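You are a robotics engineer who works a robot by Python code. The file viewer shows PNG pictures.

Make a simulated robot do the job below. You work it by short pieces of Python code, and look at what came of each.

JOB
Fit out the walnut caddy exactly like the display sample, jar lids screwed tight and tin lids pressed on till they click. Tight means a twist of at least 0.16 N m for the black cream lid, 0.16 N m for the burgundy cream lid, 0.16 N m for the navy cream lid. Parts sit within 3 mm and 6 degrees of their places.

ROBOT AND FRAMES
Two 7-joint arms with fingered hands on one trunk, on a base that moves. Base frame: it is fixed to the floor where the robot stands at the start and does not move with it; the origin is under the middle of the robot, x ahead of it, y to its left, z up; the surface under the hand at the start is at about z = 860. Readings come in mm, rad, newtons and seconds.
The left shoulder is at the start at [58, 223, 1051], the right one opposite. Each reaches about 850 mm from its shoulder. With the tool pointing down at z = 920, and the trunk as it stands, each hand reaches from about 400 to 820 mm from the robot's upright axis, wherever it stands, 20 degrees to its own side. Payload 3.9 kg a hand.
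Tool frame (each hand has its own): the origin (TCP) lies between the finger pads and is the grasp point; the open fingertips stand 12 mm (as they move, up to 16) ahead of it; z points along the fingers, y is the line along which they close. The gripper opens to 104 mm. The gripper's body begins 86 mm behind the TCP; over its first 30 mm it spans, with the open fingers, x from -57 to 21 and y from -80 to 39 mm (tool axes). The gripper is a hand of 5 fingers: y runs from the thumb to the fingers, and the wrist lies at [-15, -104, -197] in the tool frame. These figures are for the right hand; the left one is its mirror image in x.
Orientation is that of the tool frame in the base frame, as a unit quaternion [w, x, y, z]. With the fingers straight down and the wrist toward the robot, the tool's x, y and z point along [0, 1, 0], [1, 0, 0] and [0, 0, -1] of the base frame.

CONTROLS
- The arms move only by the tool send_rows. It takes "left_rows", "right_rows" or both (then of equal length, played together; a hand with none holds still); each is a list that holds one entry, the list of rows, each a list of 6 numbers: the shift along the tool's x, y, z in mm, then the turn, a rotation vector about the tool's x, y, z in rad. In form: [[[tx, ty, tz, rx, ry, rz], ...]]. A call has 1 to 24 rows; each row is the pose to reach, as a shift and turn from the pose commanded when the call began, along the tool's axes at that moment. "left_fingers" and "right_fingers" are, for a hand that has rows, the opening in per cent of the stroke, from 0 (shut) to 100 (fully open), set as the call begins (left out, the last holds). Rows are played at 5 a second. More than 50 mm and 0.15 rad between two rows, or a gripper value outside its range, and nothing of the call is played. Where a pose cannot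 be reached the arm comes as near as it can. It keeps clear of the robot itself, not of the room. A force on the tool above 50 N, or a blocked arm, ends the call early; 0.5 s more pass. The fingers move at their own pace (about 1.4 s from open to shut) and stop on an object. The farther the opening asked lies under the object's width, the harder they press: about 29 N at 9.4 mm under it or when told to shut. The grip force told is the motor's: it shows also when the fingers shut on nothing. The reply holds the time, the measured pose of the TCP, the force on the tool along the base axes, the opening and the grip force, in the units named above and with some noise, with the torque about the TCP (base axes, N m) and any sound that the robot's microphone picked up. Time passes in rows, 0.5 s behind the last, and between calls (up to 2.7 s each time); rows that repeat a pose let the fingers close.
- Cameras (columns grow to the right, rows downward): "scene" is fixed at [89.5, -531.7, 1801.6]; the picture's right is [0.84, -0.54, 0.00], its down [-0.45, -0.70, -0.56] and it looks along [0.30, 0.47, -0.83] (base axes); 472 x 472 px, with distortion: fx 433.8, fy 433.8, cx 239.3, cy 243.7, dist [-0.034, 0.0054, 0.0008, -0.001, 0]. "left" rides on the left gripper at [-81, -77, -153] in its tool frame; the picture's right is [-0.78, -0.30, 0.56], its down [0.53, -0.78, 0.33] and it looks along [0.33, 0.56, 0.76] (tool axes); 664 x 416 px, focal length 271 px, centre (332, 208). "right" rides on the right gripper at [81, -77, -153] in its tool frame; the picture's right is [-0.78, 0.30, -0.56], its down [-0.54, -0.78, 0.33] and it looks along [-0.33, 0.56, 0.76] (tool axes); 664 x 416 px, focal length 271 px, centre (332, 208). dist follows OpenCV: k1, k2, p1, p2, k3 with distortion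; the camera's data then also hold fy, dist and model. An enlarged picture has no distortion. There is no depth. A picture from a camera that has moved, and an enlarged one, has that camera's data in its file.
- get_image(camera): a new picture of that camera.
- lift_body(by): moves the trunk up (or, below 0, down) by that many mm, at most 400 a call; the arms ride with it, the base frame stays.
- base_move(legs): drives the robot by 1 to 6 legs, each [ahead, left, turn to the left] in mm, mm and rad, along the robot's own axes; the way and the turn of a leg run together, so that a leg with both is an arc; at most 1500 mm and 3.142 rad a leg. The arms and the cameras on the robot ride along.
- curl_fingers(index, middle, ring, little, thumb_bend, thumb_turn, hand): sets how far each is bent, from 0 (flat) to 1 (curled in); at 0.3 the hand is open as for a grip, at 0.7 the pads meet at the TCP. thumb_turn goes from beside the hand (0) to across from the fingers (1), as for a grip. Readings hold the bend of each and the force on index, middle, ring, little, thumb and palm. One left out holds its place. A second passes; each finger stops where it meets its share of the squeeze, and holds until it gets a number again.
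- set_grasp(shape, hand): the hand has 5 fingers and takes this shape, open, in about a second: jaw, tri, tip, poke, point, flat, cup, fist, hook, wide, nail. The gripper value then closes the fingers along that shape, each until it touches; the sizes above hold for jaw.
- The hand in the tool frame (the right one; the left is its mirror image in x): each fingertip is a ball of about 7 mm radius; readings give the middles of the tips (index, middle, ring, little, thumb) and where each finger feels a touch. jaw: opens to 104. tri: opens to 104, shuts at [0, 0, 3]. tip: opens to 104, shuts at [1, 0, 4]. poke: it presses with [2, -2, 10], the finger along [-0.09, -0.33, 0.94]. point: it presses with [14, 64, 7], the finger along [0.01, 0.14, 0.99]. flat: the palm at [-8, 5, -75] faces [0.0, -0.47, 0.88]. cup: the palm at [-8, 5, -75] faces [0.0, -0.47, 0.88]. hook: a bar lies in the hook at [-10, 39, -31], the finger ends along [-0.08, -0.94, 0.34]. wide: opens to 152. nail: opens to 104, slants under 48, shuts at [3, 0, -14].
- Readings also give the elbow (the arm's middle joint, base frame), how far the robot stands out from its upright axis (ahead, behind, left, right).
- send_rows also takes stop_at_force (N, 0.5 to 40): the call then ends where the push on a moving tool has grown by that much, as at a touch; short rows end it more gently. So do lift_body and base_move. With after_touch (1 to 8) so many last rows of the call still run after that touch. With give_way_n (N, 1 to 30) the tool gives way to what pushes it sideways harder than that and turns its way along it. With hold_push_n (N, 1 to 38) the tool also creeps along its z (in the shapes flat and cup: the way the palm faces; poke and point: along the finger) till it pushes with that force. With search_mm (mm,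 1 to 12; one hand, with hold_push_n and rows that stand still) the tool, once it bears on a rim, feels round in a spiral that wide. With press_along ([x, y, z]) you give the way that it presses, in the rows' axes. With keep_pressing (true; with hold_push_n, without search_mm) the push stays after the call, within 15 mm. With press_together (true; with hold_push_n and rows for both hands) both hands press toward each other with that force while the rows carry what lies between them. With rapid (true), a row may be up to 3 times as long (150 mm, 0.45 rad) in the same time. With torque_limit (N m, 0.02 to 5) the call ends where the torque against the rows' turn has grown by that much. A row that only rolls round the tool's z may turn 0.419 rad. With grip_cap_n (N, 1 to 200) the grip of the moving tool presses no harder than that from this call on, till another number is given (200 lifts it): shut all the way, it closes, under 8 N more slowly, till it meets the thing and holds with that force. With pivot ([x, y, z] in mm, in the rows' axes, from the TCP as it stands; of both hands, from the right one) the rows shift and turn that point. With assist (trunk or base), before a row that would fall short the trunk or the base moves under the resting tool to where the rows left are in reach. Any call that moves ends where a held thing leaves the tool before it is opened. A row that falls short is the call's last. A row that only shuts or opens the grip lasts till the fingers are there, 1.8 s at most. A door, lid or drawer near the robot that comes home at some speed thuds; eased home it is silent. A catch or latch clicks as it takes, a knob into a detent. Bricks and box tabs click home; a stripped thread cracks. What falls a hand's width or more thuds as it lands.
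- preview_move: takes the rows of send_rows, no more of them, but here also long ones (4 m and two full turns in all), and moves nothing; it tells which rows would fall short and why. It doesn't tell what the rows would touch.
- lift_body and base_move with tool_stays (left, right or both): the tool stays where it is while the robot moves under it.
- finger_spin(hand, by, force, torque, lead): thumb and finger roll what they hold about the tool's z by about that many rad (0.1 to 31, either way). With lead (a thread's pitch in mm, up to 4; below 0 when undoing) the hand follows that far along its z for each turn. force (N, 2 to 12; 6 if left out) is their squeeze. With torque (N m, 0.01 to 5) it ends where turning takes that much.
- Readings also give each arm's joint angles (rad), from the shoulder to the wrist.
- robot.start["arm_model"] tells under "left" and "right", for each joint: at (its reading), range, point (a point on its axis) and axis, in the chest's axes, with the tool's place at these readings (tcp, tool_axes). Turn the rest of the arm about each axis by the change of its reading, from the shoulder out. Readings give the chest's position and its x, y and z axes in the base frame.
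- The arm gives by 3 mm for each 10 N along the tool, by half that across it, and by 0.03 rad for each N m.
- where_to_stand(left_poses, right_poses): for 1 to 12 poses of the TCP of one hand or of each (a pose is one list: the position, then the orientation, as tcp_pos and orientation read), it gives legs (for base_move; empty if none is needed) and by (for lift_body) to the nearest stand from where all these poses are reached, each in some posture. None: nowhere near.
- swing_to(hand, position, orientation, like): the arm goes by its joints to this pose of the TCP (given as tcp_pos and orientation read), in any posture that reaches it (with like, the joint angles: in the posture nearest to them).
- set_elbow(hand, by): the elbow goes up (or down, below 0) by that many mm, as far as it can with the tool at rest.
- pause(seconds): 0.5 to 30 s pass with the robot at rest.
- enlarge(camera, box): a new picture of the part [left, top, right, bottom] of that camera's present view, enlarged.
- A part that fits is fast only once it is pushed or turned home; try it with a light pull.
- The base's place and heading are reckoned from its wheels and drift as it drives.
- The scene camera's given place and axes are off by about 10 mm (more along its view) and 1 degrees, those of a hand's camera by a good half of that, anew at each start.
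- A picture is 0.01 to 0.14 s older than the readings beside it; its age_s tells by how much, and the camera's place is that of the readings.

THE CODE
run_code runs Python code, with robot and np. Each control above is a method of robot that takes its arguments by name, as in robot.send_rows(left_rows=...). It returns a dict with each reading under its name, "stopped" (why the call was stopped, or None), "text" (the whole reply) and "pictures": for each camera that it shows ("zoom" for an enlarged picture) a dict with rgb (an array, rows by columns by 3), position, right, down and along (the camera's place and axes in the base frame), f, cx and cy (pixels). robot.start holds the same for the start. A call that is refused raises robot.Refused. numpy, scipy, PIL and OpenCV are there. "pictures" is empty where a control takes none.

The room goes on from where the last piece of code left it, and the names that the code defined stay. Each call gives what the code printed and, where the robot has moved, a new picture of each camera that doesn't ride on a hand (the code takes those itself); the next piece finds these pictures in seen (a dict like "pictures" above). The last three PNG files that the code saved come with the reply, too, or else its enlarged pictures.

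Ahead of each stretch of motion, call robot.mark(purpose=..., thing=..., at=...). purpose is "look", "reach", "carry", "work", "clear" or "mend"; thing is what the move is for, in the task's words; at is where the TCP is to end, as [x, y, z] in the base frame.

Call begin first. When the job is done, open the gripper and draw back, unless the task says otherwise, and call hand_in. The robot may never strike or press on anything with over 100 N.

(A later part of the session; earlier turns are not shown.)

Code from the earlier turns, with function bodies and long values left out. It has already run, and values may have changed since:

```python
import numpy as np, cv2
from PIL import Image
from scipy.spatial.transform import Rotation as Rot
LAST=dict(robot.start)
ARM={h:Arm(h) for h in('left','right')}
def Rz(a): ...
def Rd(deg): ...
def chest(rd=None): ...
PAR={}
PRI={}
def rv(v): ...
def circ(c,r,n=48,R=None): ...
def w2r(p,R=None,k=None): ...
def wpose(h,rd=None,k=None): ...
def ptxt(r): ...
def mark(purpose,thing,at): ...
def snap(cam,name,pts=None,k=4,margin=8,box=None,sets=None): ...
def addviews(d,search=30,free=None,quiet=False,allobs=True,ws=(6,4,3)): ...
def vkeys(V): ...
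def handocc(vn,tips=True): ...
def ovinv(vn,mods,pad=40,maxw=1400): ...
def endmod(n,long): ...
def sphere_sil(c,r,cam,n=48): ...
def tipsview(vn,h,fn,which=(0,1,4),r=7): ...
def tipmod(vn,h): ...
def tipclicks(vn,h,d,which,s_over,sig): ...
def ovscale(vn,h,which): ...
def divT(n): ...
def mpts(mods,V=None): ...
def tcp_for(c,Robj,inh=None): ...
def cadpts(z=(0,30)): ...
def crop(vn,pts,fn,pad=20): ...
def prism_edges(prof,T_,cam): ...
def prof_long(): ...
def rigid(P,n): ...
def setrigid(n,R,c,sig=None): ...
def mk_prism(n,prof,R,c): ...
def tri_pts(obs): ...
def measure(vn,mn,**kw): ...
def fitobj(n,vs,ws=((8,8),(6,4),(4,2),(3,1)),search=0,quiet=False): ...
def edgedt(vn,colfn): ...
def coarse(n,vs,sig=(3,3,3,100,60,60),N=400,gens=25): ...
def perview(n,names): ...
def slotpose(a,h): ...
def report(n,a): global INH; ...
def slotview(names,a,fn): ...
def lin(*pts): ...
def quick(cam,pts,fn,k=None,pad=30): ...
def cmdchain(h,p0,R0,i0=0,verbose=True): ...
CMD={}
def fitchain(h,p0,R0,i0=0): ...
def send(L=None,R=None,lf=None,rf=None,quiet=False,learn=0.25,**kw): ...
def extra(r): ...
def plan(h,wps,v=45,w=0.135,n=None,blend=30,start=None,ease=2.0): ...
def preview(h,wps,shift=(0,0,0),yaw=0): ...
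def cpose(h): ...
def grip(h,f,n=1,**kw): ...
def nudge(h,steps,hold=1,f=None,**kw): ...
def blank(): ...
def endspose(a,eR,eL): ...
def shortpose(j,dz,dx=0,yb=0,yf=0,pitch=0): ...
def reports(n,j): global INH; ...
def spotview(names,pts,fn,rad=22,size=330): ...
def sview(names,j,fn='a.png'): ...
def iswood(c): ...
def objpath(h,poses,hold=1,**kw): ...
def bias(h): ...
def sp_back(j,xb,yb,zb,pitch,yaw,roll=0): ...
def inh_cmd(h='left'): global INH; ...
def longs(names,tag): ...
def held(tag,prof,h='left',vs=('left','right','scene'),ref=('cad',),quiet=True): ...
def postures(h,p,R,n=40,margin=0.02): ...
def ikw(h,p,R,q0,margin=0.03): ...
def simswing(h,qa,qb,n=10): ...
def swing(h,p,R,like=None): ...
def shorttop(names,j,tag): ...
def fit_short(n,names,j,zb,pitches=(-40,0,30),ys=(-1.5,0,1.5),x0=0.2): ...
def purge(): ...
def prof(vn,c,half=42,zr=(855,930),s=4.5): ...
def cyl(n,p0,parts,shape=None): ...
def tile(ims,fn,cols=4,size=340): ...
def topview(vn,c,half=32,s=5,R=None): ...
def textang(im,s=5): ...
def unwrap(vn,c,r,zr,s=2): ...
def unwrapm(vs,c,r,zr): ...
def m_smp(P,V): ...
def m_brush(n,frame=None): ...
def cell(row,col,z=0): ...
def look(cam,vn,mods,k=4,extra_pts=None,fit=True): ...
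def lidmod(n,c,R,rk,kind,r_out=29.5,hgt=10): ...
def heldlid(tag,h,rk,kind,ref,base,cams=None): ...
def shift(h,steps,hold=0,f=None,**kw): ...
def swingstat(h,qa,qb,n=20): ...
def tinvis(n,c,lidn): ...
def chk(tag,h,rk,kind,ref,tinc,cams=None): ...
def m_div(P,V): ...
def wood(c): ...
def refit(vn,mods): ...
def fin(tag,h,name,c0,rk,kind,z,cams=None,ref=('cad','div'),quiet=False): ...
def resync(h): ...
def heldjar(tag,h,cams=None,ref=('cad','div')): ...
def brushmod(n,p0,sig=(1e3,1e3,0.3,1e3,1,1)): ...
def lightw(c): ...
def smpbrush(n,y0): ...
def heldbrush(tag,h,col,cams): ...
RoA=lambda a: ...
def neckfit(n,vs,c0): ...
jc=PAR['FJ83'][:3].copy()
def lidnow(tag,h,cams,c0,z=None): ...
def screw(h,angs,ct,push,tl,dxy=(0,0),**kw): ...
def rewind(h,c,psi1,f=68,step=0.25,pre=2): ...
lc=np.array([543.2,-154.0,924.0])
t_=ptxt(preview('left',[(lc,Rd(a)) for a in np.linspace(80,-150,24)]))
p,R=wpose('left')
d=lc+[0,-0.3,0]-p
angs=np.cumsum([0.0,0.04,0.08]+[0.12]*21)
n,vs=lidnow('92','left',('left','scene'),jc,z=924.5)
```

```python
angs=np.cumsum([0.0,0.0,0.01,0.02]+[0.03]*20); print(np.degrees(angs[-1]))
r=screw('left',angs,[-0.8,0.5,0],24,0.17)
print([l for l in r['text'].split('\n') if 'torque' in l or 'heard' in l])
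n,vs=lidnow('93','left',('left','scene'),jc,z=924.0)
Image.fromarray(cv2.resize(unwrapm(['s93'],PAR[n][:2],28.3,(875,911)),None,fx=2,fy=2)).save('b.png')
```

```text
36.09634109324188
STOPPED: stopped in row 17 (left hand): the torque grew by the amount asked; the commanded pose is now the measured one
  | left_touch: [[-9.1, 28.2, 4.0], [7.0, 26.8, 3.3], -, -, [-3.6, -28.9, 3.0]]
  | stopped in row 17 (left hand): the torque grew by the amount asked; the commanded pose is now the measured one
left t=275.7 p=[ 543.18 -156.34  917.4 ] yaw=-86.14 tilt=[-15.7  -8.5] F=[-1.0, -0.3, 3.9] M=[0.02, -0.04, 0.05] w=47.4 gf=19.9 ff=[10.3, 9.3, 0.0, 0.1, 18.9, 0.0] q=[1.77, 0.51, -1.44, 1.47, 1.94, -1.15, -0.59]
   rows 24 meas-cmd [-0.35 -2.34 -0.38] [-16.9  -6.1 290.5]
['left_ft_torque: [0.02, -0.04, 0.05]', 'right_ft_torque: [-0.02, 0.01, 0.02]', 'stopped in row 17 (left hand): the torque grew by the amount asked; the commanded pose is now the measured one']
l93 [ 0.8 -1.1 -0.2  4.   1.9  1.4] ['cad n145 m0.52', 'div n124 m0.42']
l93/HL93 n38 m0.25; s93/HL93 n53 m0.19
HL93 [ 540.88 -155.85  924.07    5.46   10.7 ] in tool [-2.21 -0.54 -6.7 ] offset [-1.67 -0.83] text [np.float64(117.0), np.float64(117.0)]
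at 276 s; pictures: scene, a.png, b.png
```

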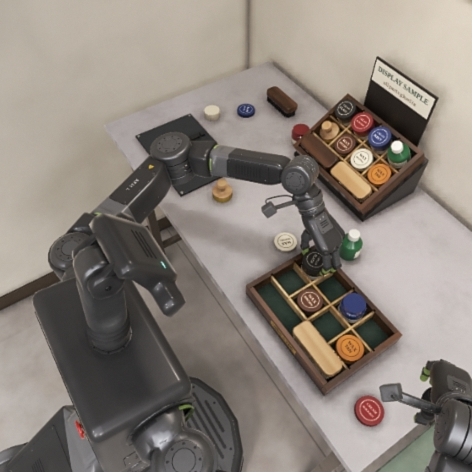

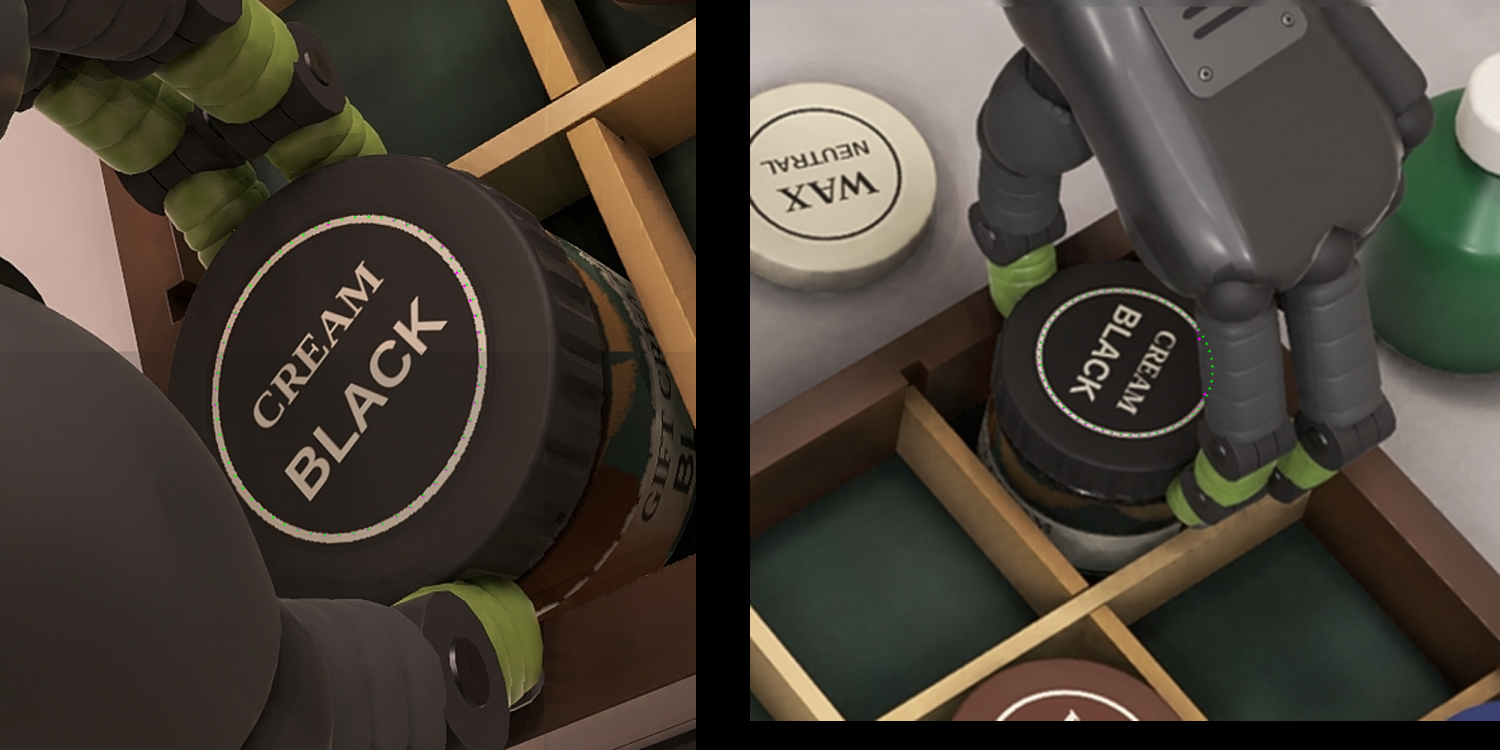

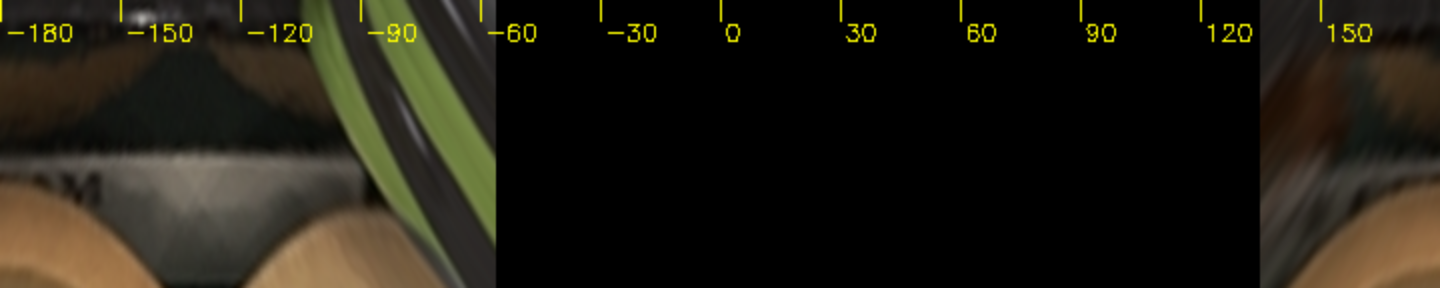

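```python
lc=np.array([541.0,-155.6,924.6])
p0,R0=cpose('left')
seq=[w2r(p0+[-0.7,0.2,1.5],Rd(-85)),w2r(lc+[0,0,-2],Rd(-80)),w2r(lc,Rd(-73)),w2r(lc,Rd(-68))]
r=send(L=seq,lf=62,learn=0)
p,R=wpose('left'); print(R.T@(np.r_[PAR['HL93'][:2],923.9]-p))
```

```text
left t=277.0 p=[ 541.78 -153.94  924.7 ] yaw=-68.13 tilt=[ 6.6 -2.8] F=[0.7, 0.8, -0.4] M=[0.03, 0.01, -0.01] w=66.5 gf=0.1 ff=[0.0, 0.0, 0.0, 0.0, 0.0, 0.0] q=[1.87, 0.56, -1.54, 1.62, 1.77, -1.03, -0.14]
   rows 4 meas-cmd [0.78 1.66 0.1 ] [ 6.7 -2.8 -2.4]
[-1.55   1.44   0.785]
at 277 s; pictures: scene
```

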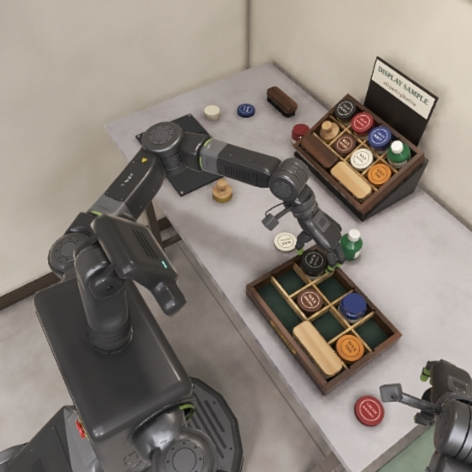

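```python
def lidscene(tag,c0,z=923.7,rk='rk_jl',kind='bright'):
    vn='s'+tag; c=np.r_[c0[:2],z]; snap('scene',vn,np.r_[circ(c,40,12)[0],circ(c-[0,0,45],40,12)[0]],k=6)
    n='LS'+tag; lidmod(n,c,None,rk,kind); PRI[n]=(np.r_[c,0,0],np.array([100,100,0.15,3,3.])); fitobj(n,[vn],search=15)
    print(n,PAR[n].round(2),'offset',(PAR[n][:2]-c0[:2]).round(2),'text',textang(topview(vn,PAR[n][:3])))
    im,vis=unwrap(vn,PAR[n][:2],28.3,(880,905),s=4); im=np.ascontiguousarray(np.roll(im,40*4,1)[:,:160*4]); 
    im=cv2.resize(np.clip(im*1.8,0,255).astype(np.uint8),None,fx=2,fy=2)
    for a_ in range(-220,-60,10): cv2.line(im,((a_+220)*8,0),((a_+220)*8,10),(255,255,0)); cv2.putText(im,str(a_),((a_+220)*8+2,22),0,0.4,(255,255,0))
    return n,im
n,im0=lidscene('94',cell(0,0))
r=shift('left',lin(([-0.5,-1.2,-0.3],1)),hold=4,f=0,grip_cap_n=200)
n,im1=lidscene('95',cell(0,0))
Image.fromarray(np.concatenate([im0,im1])).save('a.png')
```

```text
s94/LS94 n60 m0.02
LS94 [ 538.51 -154.31  923.7     0.07   -0.12] offset [-3.68  0.94] text 122.0
  | left_touch: [[-8.2, 27.9, 3.3], [7.6, 27.1, 3.1], -, -, [-0.1, -30.2, 3.3]]
left t=278.6 p=[ 540.88 -155.54  923.4 ] yaw=-68.36 tilt=[ 8.6 -2.4] F=[0.5, -0.1, 0.3] M=[0.03, -0.01, 0.03] w=43.4 gf=29.1 ff=[14.3, 15.6, 0.0, 0.0, 29.2, 0.0] q=[1.87, 0.56, -1.54, 1.62, 1.77, -1.03, -0.14]
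   rows 5 meas-cmd [ 0.38  1.26 -0.9 ] [ 8.6 -2.4 -6.3]
s95/LS95 n60 m0.12
LS95 [ 538.55 -155.54  923.7    -0.66   -0.2 ] offset [-3.64 -0.29] text 122.5
at 279 s; pictures: scene, a.png
```

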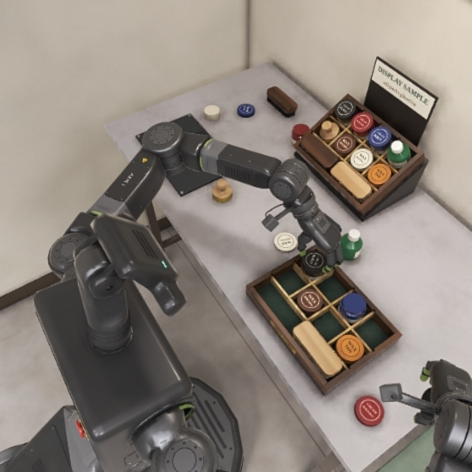

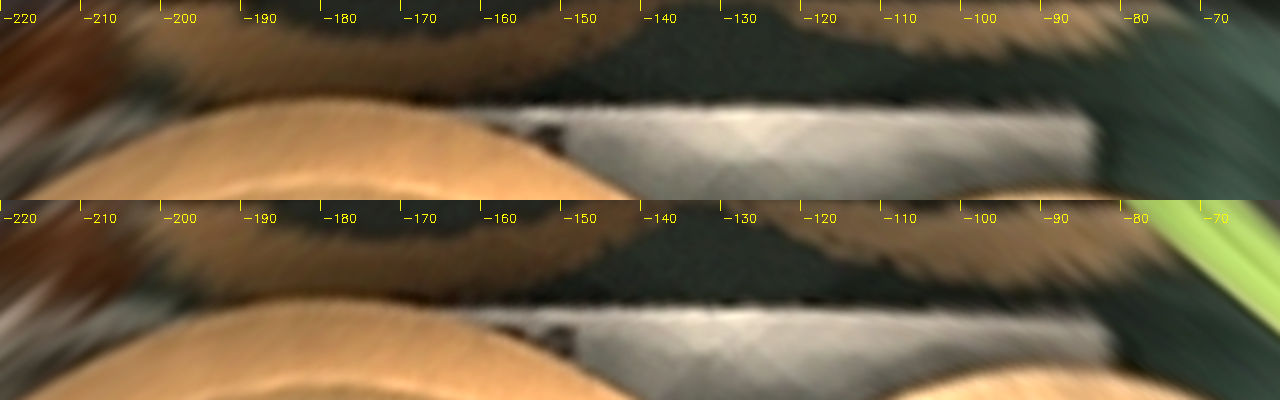

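```python
angs=np.cumsum([0.0,0.0,0.0,0.015]+[0.03]*7); print(np.degrees(angs[-1]))
r=screw('left',angs,[-2.1,-0.8,0],34,0.33)
tq=[robot.get_image(camera='left') for _ in range(4)]; print([ (t.get('left_ft_torque'),t.get('left_force')) for t in tq])
n,im2=lidscene('96',cell(0,0))
Image.fromarray(np.concatenate([im1,im2])).save('a.png'); crop('s96',circ(PAR[n][:3],50,12)[0],'b.png');
```

```text
12.891550390443523
  | left_touch: [[-8.1, 26.2, 4.2], [9.4, 23.3, 2.1], -, -, [-4.9, -34.1, 5.2]]
left t=281.7 p=[ 544.28 -157.64  915.4 ] yaw=-79.71 tilt=[ -0.2 -20.1] F=[6.0, 1.7, 33.9] M=[0.41, 0.22, 0.34] w=44.2 gf=29.8 ff=[15.9, 15.8, 0.0, 0.0, 41.3, 0.0] q=[1.8, 0.52, -1.48, 1.52, 1.87, -1.09, -0.44]
   rows 11 meas-cmd [ 3.82 -0.34 -8.9 ] [ -0.4 -20.1  20.6]
[(None, None), (None, None), (None, None), (None, None)]
s96/LS96 n60 m0.03
LS96 [ 538.4  -156.75  923.7     0.2    -0.19] offset [-3.79 -1.5 ] text 122.5
at 282 s; pictures: scene, a.png, b.png
```

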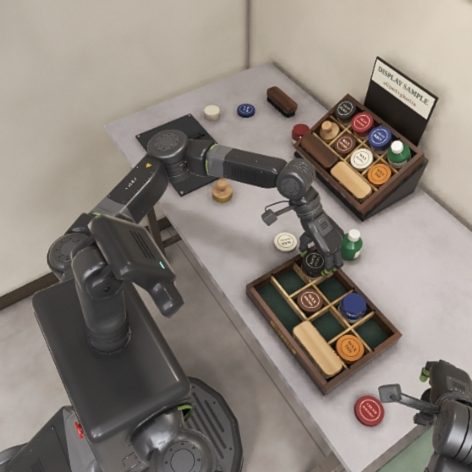

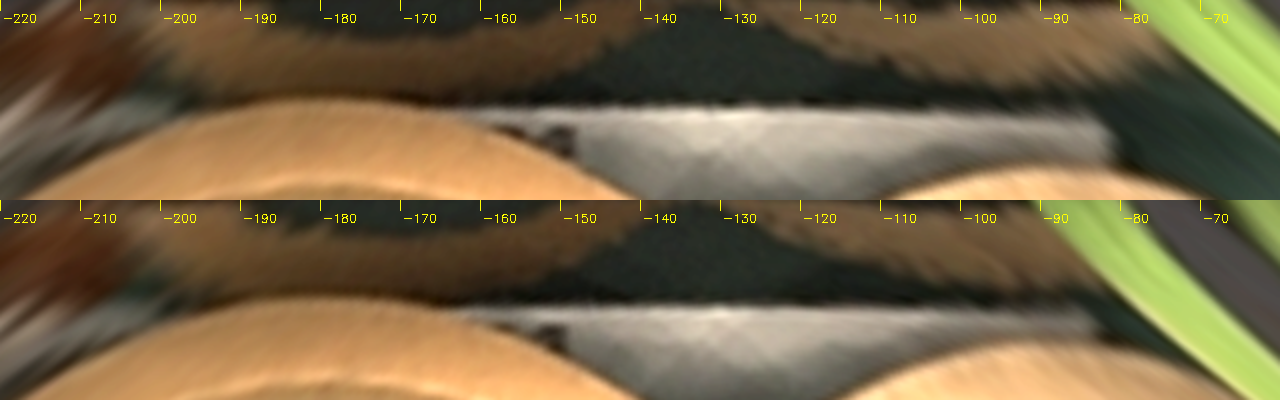

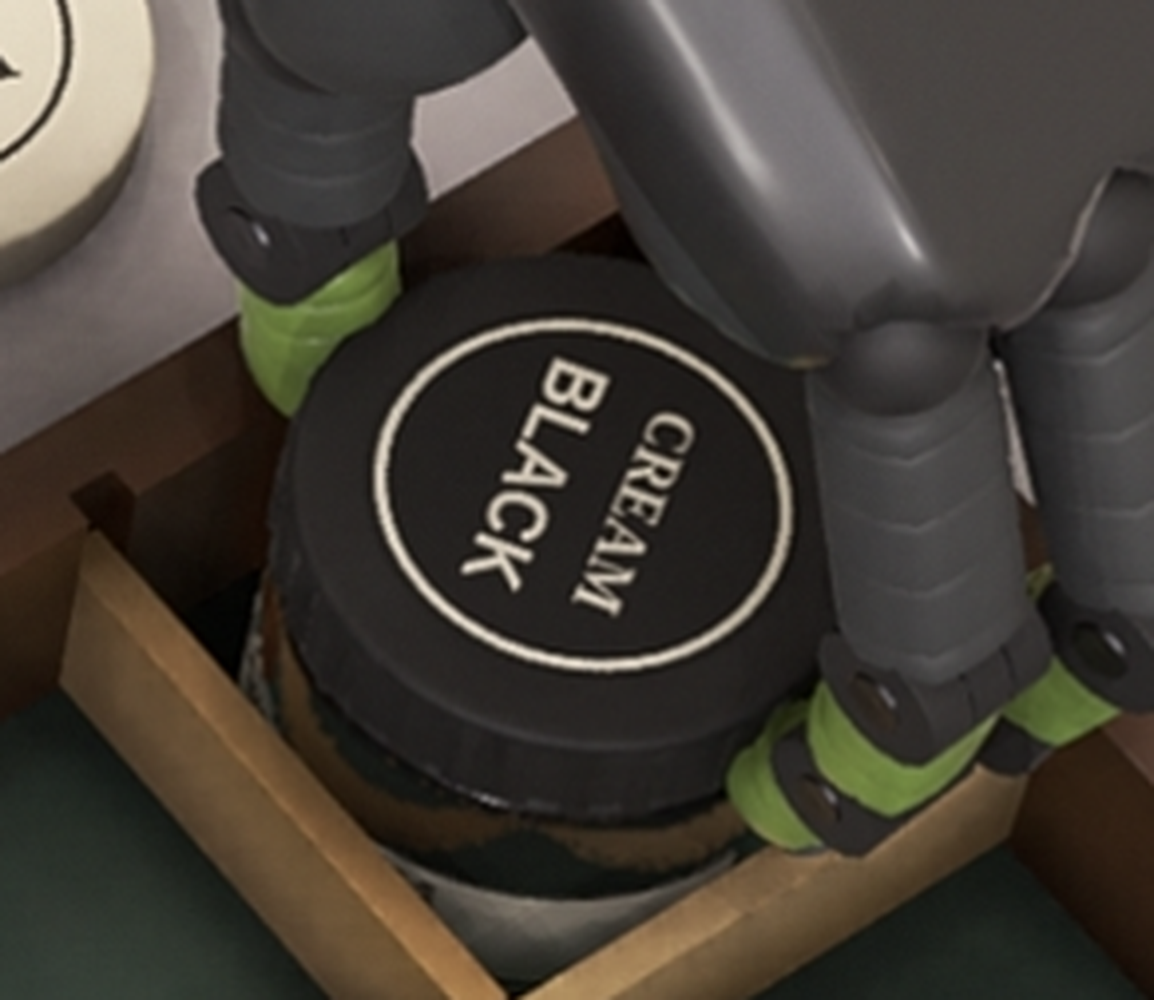

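```python
mark('mend','black cream lid',cpose('left')[0]+[3,1,12])
r=shift('left',lin(([1.5,0.3,5,0,8,40],2),([4.0,1.0,7,0,15,100],2)),hold=2,hold_push_n=1)
n,im3=lidscene('97',cell(0,0))
Image.fromarray(np.concatenate([im2,im3])).save('a.png'); crop('s97',circ(PAR[n][:3],50,12)[0],'b.png');
```

```text
| left_mean force: [-0.04, -1.13, 1.47]
  | left_touch: [[-9.2, 26.4, 3.3], [8.4, 24.1, 1.3], -, -, [-3.3, -30.5, 3.1]]
left t=283.1 p=[ 545.58 -156.34  917.3 ] yaw=-75.56 tilt=[-3.2  9.7] F=[-0.4, -1.6, 0.3] M=[-0.06, -0.04, -0.01] w=42.9 gf=28.8 ff=[14.6, 14.5, 0.0, 0.0, 27.6, 0.1] q=[1.81, 0.53, -1.48, 1.54, 1.84, -1.08, -0.34]
   rows 6 meas-cmd [-1.8   0.55  5.07] [ -4.4  14.7 -27.6]
s97/LS97 n60 m0.22
LS97 [ 540.01 -154.84  923.69   -0.02    1.79] offset [-2.18  0.41] text 122.5
at 283 s; pictures: scene, a.png, b.png
```

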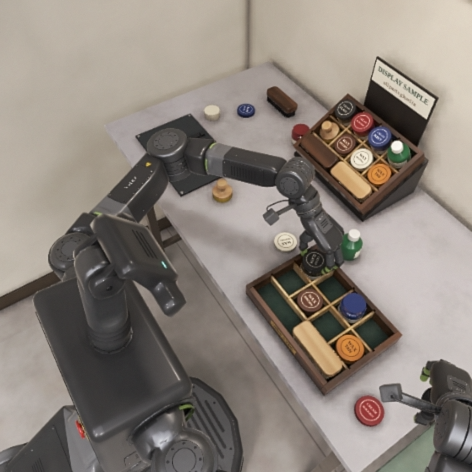

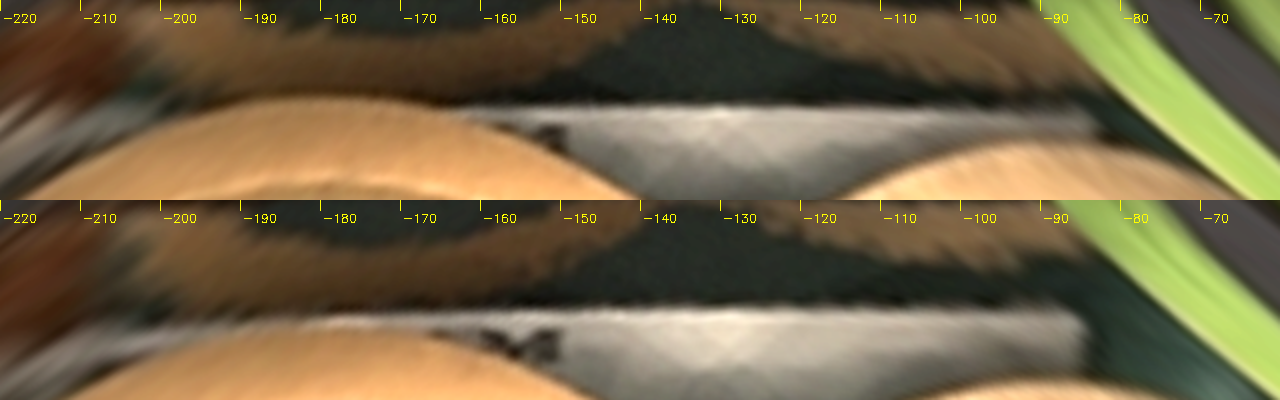

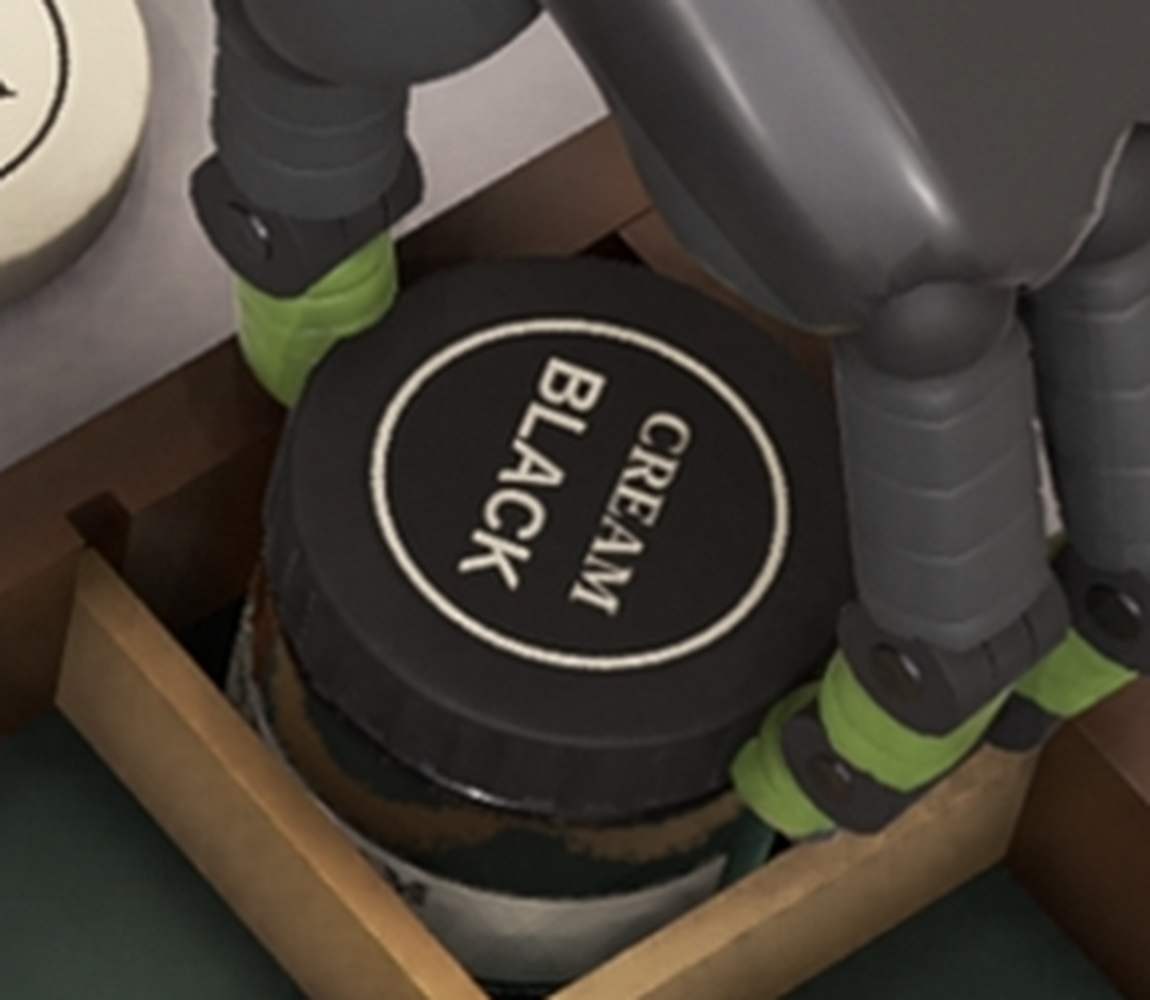

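```python
resync('left'); p0,R0=cpose('left'); lc=np.r_[PAR['LS97'][:2],935.0]
mark('work','black cream lid',lc-[0,0,3])
seq=[(p0+[-1,0,1],R0),(p0+[-3,0.5,6],Rd(-74)),(lc-[0,0,3],Rd(-68)),(lc,Rd(-62))]
r=send(L=[w2r(*s) for s in seq],lf=62,learn=0)
n,im4=lidscene('98',cell(0,0)); p,R=wpose('left'); print(R.T@(PAR[n][:3]-p)); blank()
```

```text
left t=284.5 p=[ 539.88 -153.84  934.6 ] yaw=-61.66 tilt=[9.7 2.4] F=[0.4, -0.7, 0.4] M=[0.0, 0.01, 0.04] w=66.0 gf=0.1 ff=[0.0, 0.1, 0.0, 0.0, 0.0, 0.0] q=[1.89, 0.57, -1.53, 1.66, 1.69, -1.04, 0.04]
   rows 4 meas-cmd [-0.13  1.   -0.4 ] [9.7 2.4 6. ]
s98/LS98 n60 m0.02
LS98 [ 539.52 -152.92  923.7     0.05   -0.12] offset [-2.67  2.33] text 123.0
[ 0.095 -0.872 10.908]
at 285 s; pictures: scene, a.png
```

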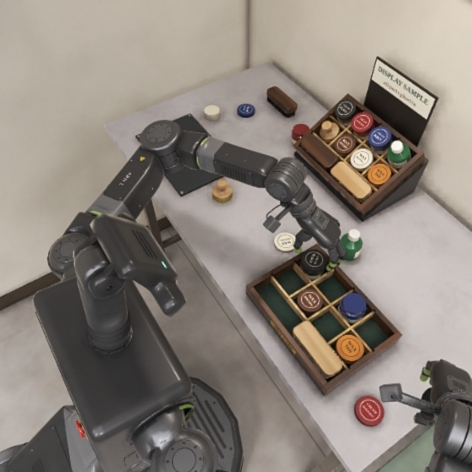

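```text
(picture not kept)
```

```python
r=shift('left',lin(([-0.2,0.5,1.0,-23,-9,0],1)),hold=1,f=45)
print(r['left_fingertips'])
r=send(L=[CMD['left']]*7,hold_push_n=34)
print(r['left_fingertips'])
n,im5=lidscene('99',cell(0,0)); p,R=wpose('left'); print(R.T@(PAR[n][:3]-p))
quick('left',circ(PAR[n][:3],45,12)[0],'a.png');crop('s99',circ(PAR[n][:3],50,12)[0],'b.png');
```

```text
left t=285.5 p=[ 540.58 -153.84  935.8 ] yaw=-61.66 tilt=[-13.6 -11.7] F=[0.5, -0.1, 0.3] M=[0.01, 0.04, -0.01] w=47.7 gf=0.1 ff=[0.0, 0.0, 0.0, 0.0, 0.0, 0.1] q=[1.88, 0.58, -1.52, 1.68, 1.68, -1.02, 0.04]
   rows 2 meas-cmd [ 0.77  0.5  -0.2 ] [ 9.4 -2.6  6.1]
[[-8.1, 30.8, 3.7], [8.8, 29.2, 4.2], [25.1, -6.4, -56.2], [35.7, -9.1, -62.0], [-0.8, -29.8, 2.3]]
  | left_mean force: [-1.34, 1.12, 24.23]
  | left_touch: [[-7.3, 25.9, 6.9], [7.4, 26.1, 8.4], -, -, [1.5, -31.9, 7.4]]
left t=287.4 p=[ 539.08 -155.44  931.4 ] yaw=-61.66 tilt=[ -2.4 -15. ] F=[-3.2, -0.1, 31.2] M=[0.81, 0.29, -0.01] w=47.0 gf=4.4 ff=[1.9, 1.7, 0.1, 0.0, 18.0, 0.0] q=[1.87, 0.57, -1.53, 1.67, 1.66, -1.02, 0.04]
   rows 7 meas-cmd [-0.73 -1.1  -4.6 ] [20.5 -6.   6.1]
[[-9.5, 30.0, 3.4], [9.7, 29.3, 3.2], [24.2, -7.2, -58.8], [36.3, -8.6, -64.1], [1.7, -32.0, 1.9]]
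s99/LS99 n60 m0.23
LS99 [ 538.71 -153.33  923.7    -1.54   -0.06] offset [-3.48  1.92] text 120.5
[ 0.587 -2.099  7.693]
at 288 s; pictures: scene, a.png, b.png
```

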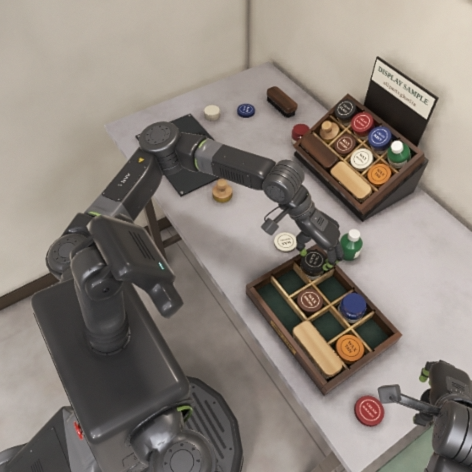

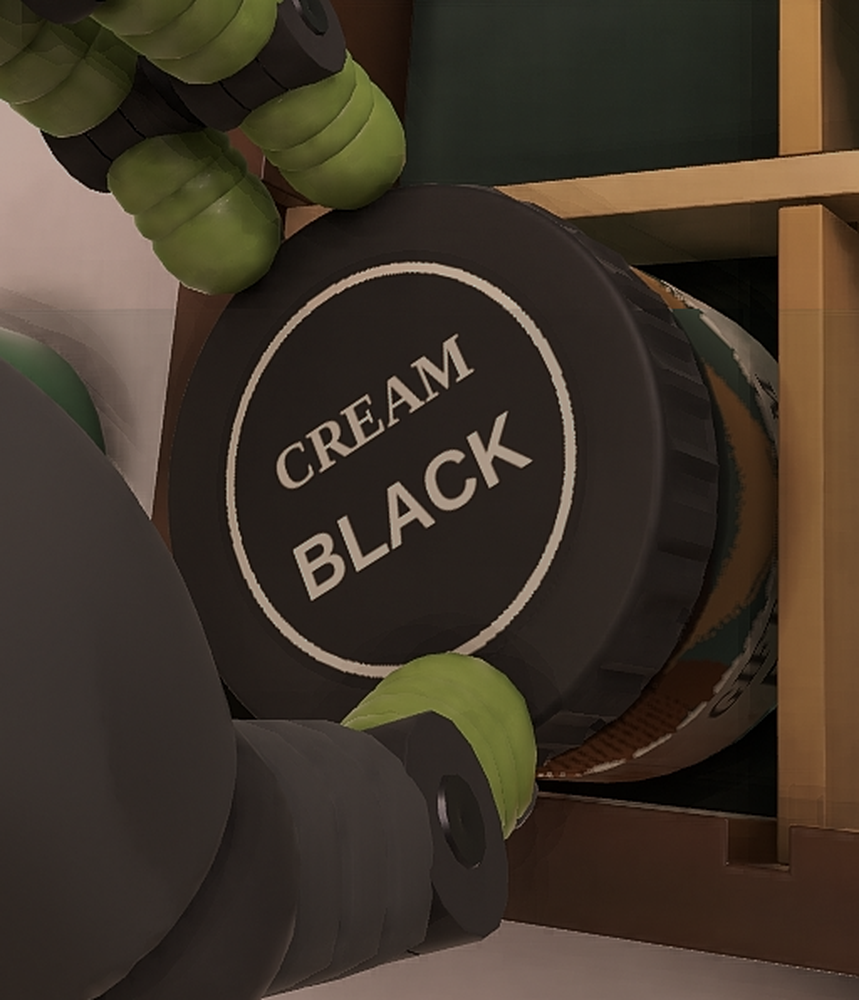

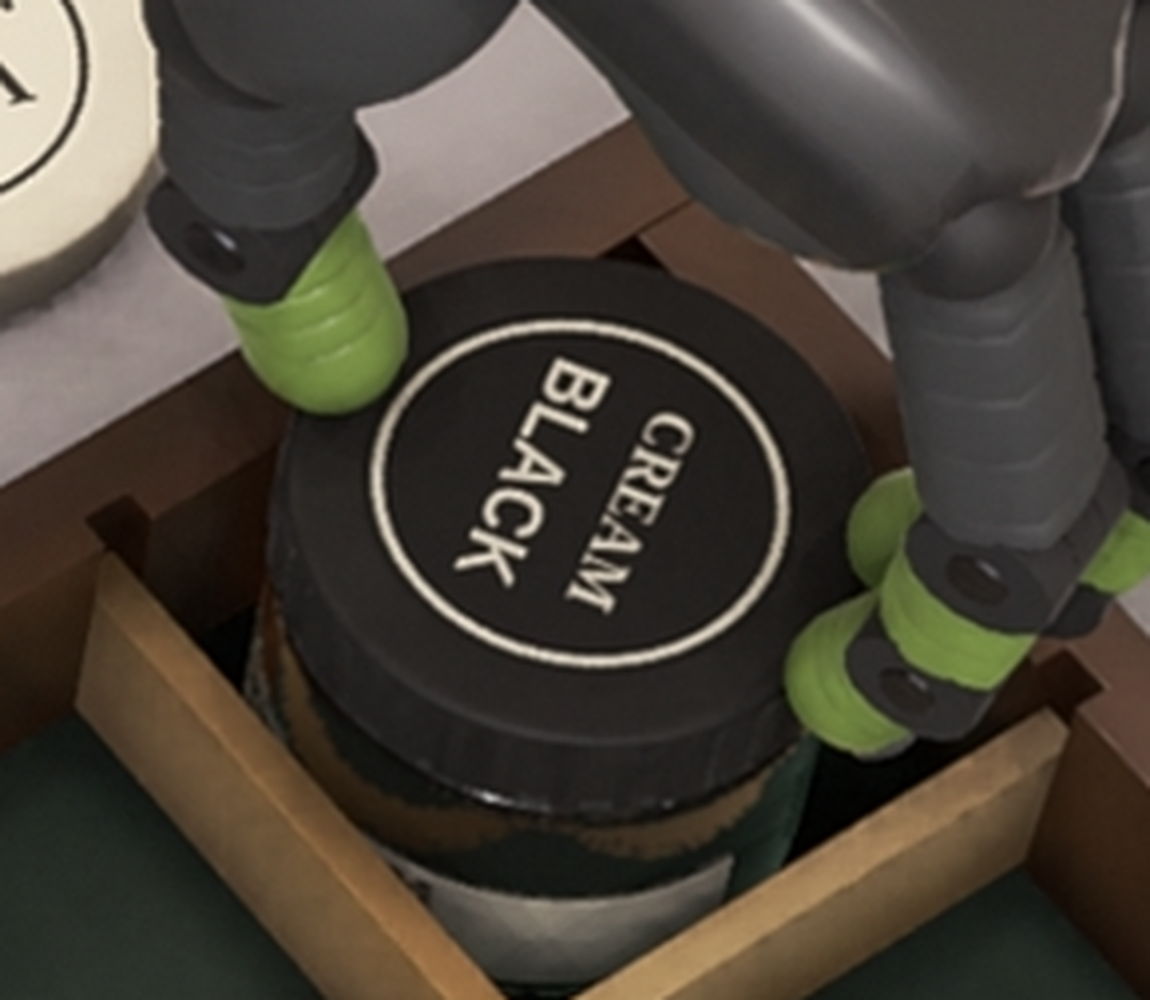

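```python
r=shift('left',lin(([0.5,0.8,0,52,24,0],3)),hold=2,hold_push_n=34)
print(r['left_fingertips'])
n,im6=lidscene('100',cell(0,0)); p,R=wpose('left'); print(R.T@(PAR[n][:3]-p))
crop('s100',circ(PAR[n][:3],50,12)[0],'b.png');
```

```text
| left_mean force: [-0.58, -1.23, 32.13]
  | left_touch: [[-7.8, 25.1, 4.4], [7.4, 24.8, 4.9], -, -, [0.8, -31.5, 7.1]]
left t=289.9 p=[ 539.88 -154.34  928.6 ] yaw=-61.89 tilt=[43.7  6.8] F=[-0.9, -1.0, 32.6] M=[0.74, 0.33, 0.04] w=48.3 gf=5.6 ff=[3.9, 4.3, 0.1, 0.0, 30.0, 0.0] q=[1.88, 0.54, -1.53, 1.64, 1.68, -1.07, 0.03]
   rows 5 meas-cmd [0.1  0.47 4.47] [-6. -2. -4.]
[[-9.5, 30.0, 3.4], [8.0, 30.2, 2.8], [24.9, -5.0, -63.6], [35.7, -5.8, -69.2], [1.3, -31.1, 1.4]]
s100/LS100 n60 m0.42
LS100 [ 538.59 -152.13  923.69   -2.25   -0.33] offset [-3.6   3.12] text 120.5
[-0.164 -2.347  5.007]
at 290 s; pictures: scene, b.png
```

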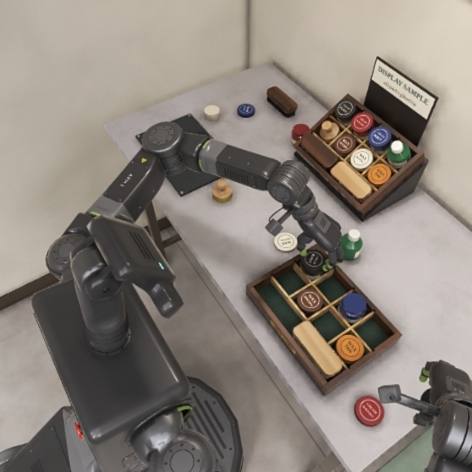

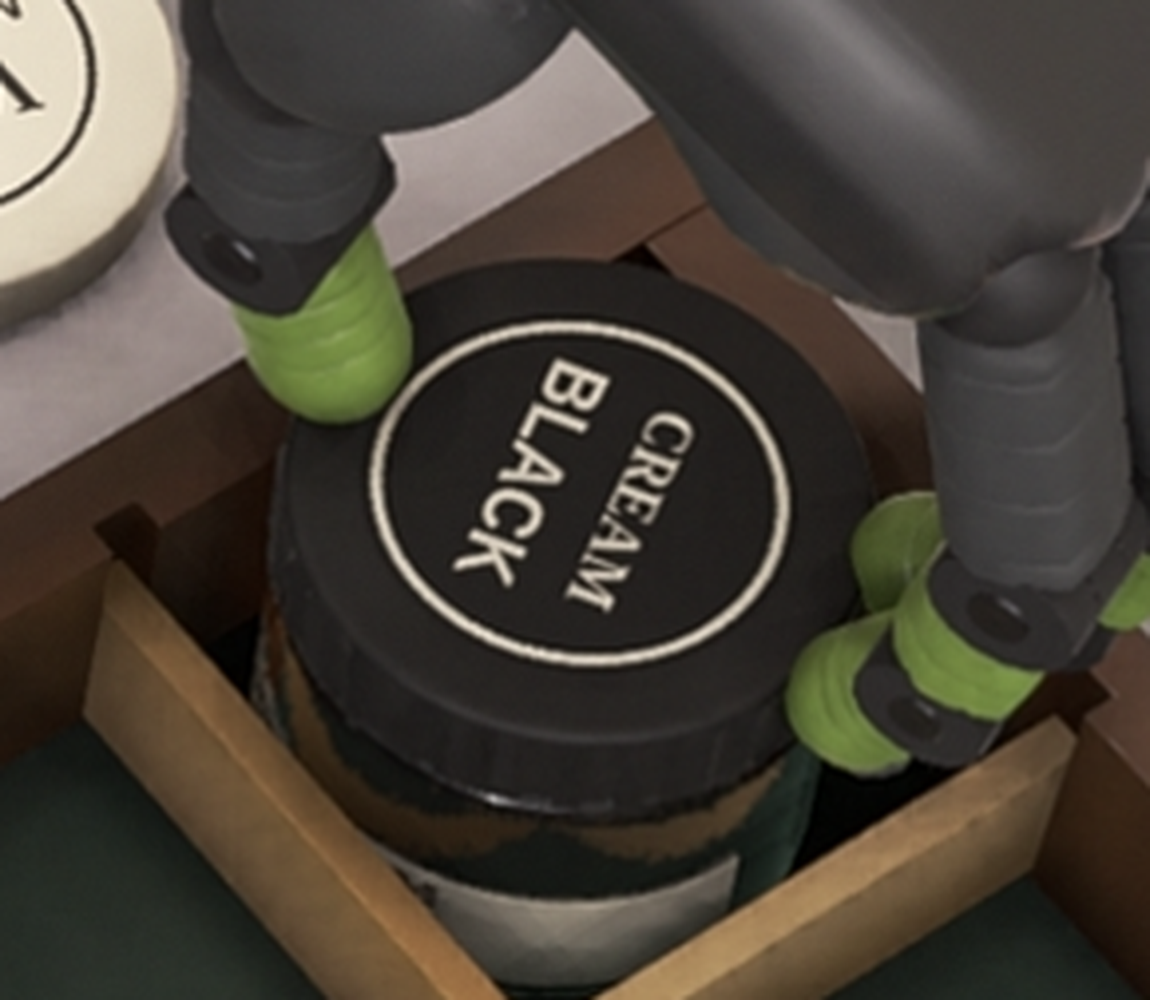

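```python
def Rside(beta,h='right'):
    z=np.array([np.cos(np.radians(beta)),np.sin(np.radians(beta)),0]); x=np.array([0,0,1. if h=='right' else -1.]); return np.c_[x,np.cross(z,x),z]
qr=np.array(LAST['right_joint angles']); c_,Rc_=chest()
for beta in (60,75,90,105):
    Rh_=Rside(beta); pt=np.array([542,-165,1010.]); 
    q=qr.copy(); p0,R0=cpose('right'); d=Rot.from_matrix(Rh_@R0.T).as_rotvec(); pa=pt-60*Rh_[:,2]; out=[]
    for t in np.linspace(0,1,11)[1:]: q,e=ikw('right',p0+(pa-p0)*t,rv(d*t)@R0,q)
    q,e=ikw('right',pt,Rh_,q); ps=ARM['right'].fk(q)[2]
    print(beta,q.round(2),round(e,4),'elbow',(c_+Rc_@ps[3]).round(0),'wrist',(c_+Rc_@ps[5]).round(0),'turn',np.degrees(np.linalg.norm(d)).round(),ptxt(preview('right',[(pa,Rh_),(pt,Rh_)])))
```

```text
60 [ 1.    0.53 -1.    2.22 -0.16 -1.07  2.61] 0.0006 elbow [ 289. -551.  868.] wrist [ 353. -284.  995.] turn 105.0 every row is in reach
75 [ 0.95  0.61 -0.85  2.14  0.2  -0.68  2.35] 0.0006 elbow [ 270. -576.  868.] wrist [ 390. -329.  995.] turn 99.0 every row is in reach
90 [ 1.03  0.69 -0.87  1.98  0.88 -0.38  1.82] 0.0 elbow [ 274. -596.  894.] wrist [ 438. -362.  995.] turn 94.0 every row is in reach
105 [ 1.24  0.73 -1.08  1.76  2.2  -0.34  0.63] 0.0006 elbow [ 294. -606.  941.] wrist [ 493. -383.  995.] turn 91.0 every row is in reach
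at 290 s; pictures: scene
```

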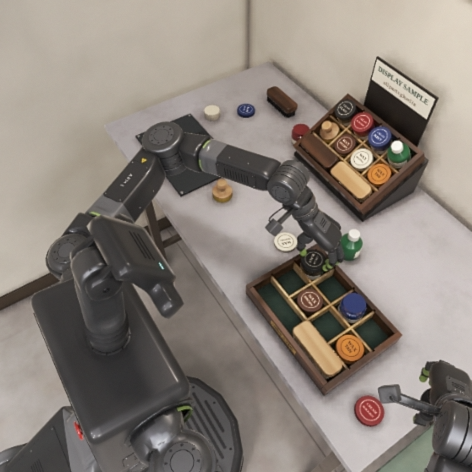

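```python
mark('mend','black cream lid',[538.8,-152.3,923.5])
r=shift('left',lin(([0,0,8,-35,-5,0],2)),hold=1,hold_push_n=1)
resync('left'); p0,R0=cpose('left'); lc=np.array([538.8,-152.4,923.3])
seq=[(p0+[0,0,2],Rd(-64)),(np.r_[lc[:2],p0[2]+1],Rd(-71)),(lc+[0,0,6],Rd(-79)),(lc+[0,0,3],Rd(-87)),(lc+[0,0,1],Rd(-94)),(lc,Rd(-98))]
r=send(L=[w2r(*s) for s in seq],lf=68,learn=0)
n,im7=lidscene('101',cell(0,0)); p,R=wpose('left'); print(R.T@(PAR[n][:3]-p))
Image.fromarray(np.concatenate([im6,im7])).save('a.png'); crop('s101',circ(PAR[n][:3],50,12)[0],'b.png');
```

```text
| left_touch: [[-8.3, 24.4, 4.9], [7.0, 25.2, 5.7], -, -, [-0.1, -30.7, 8.8]]
left t=291.1 p=[ 539.88 -153.24  932.9 ] yaw=-61.91 tilt=[ 8.7 14.6] F=[0.3, -1.6, 2.3] M=[0.05, 0.06, 0.0] w=46.4 gf=1.6 ff=[0.9, 1.0, 0.0, 0.1, 3.1, 0.1] q=[1.87, 0.56, -1.51, 1.65, 1.69, -1.06, 0.02]
   rows 3 meas-cmd [-0.09  0.92  5.94] [-5.9 10.6 -3.9]
left t=292.8 p=[ 539.18 -153.34  920.4 ] yaw=-97.95 tilt=[-6.   0.4] F=[-0.9, 0.2, 0.1] M=[-0.01, -0.06, 0.01] w=70.5 gf=0.1 ff=[0.0, 0.0, 0.0, 0.1, 0.1, 0.0] q=[1.74, 0.46, -1.38, 1.37, 2.01, -1.3, -0.82]
   rows 6 meas-cmd [ 0.38 -0.94 -2.9 ] [-6.   0.4  0.9]
s101/LS101 n40 m0.03
LS101 [ 538.9  -153.89  923.7    -0.1     0.13] offset [-3.28  1.36] text 121.0
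[-0.194  0.603 -3.295]
at 293 s; pictures: scene, a.png, b.png
```

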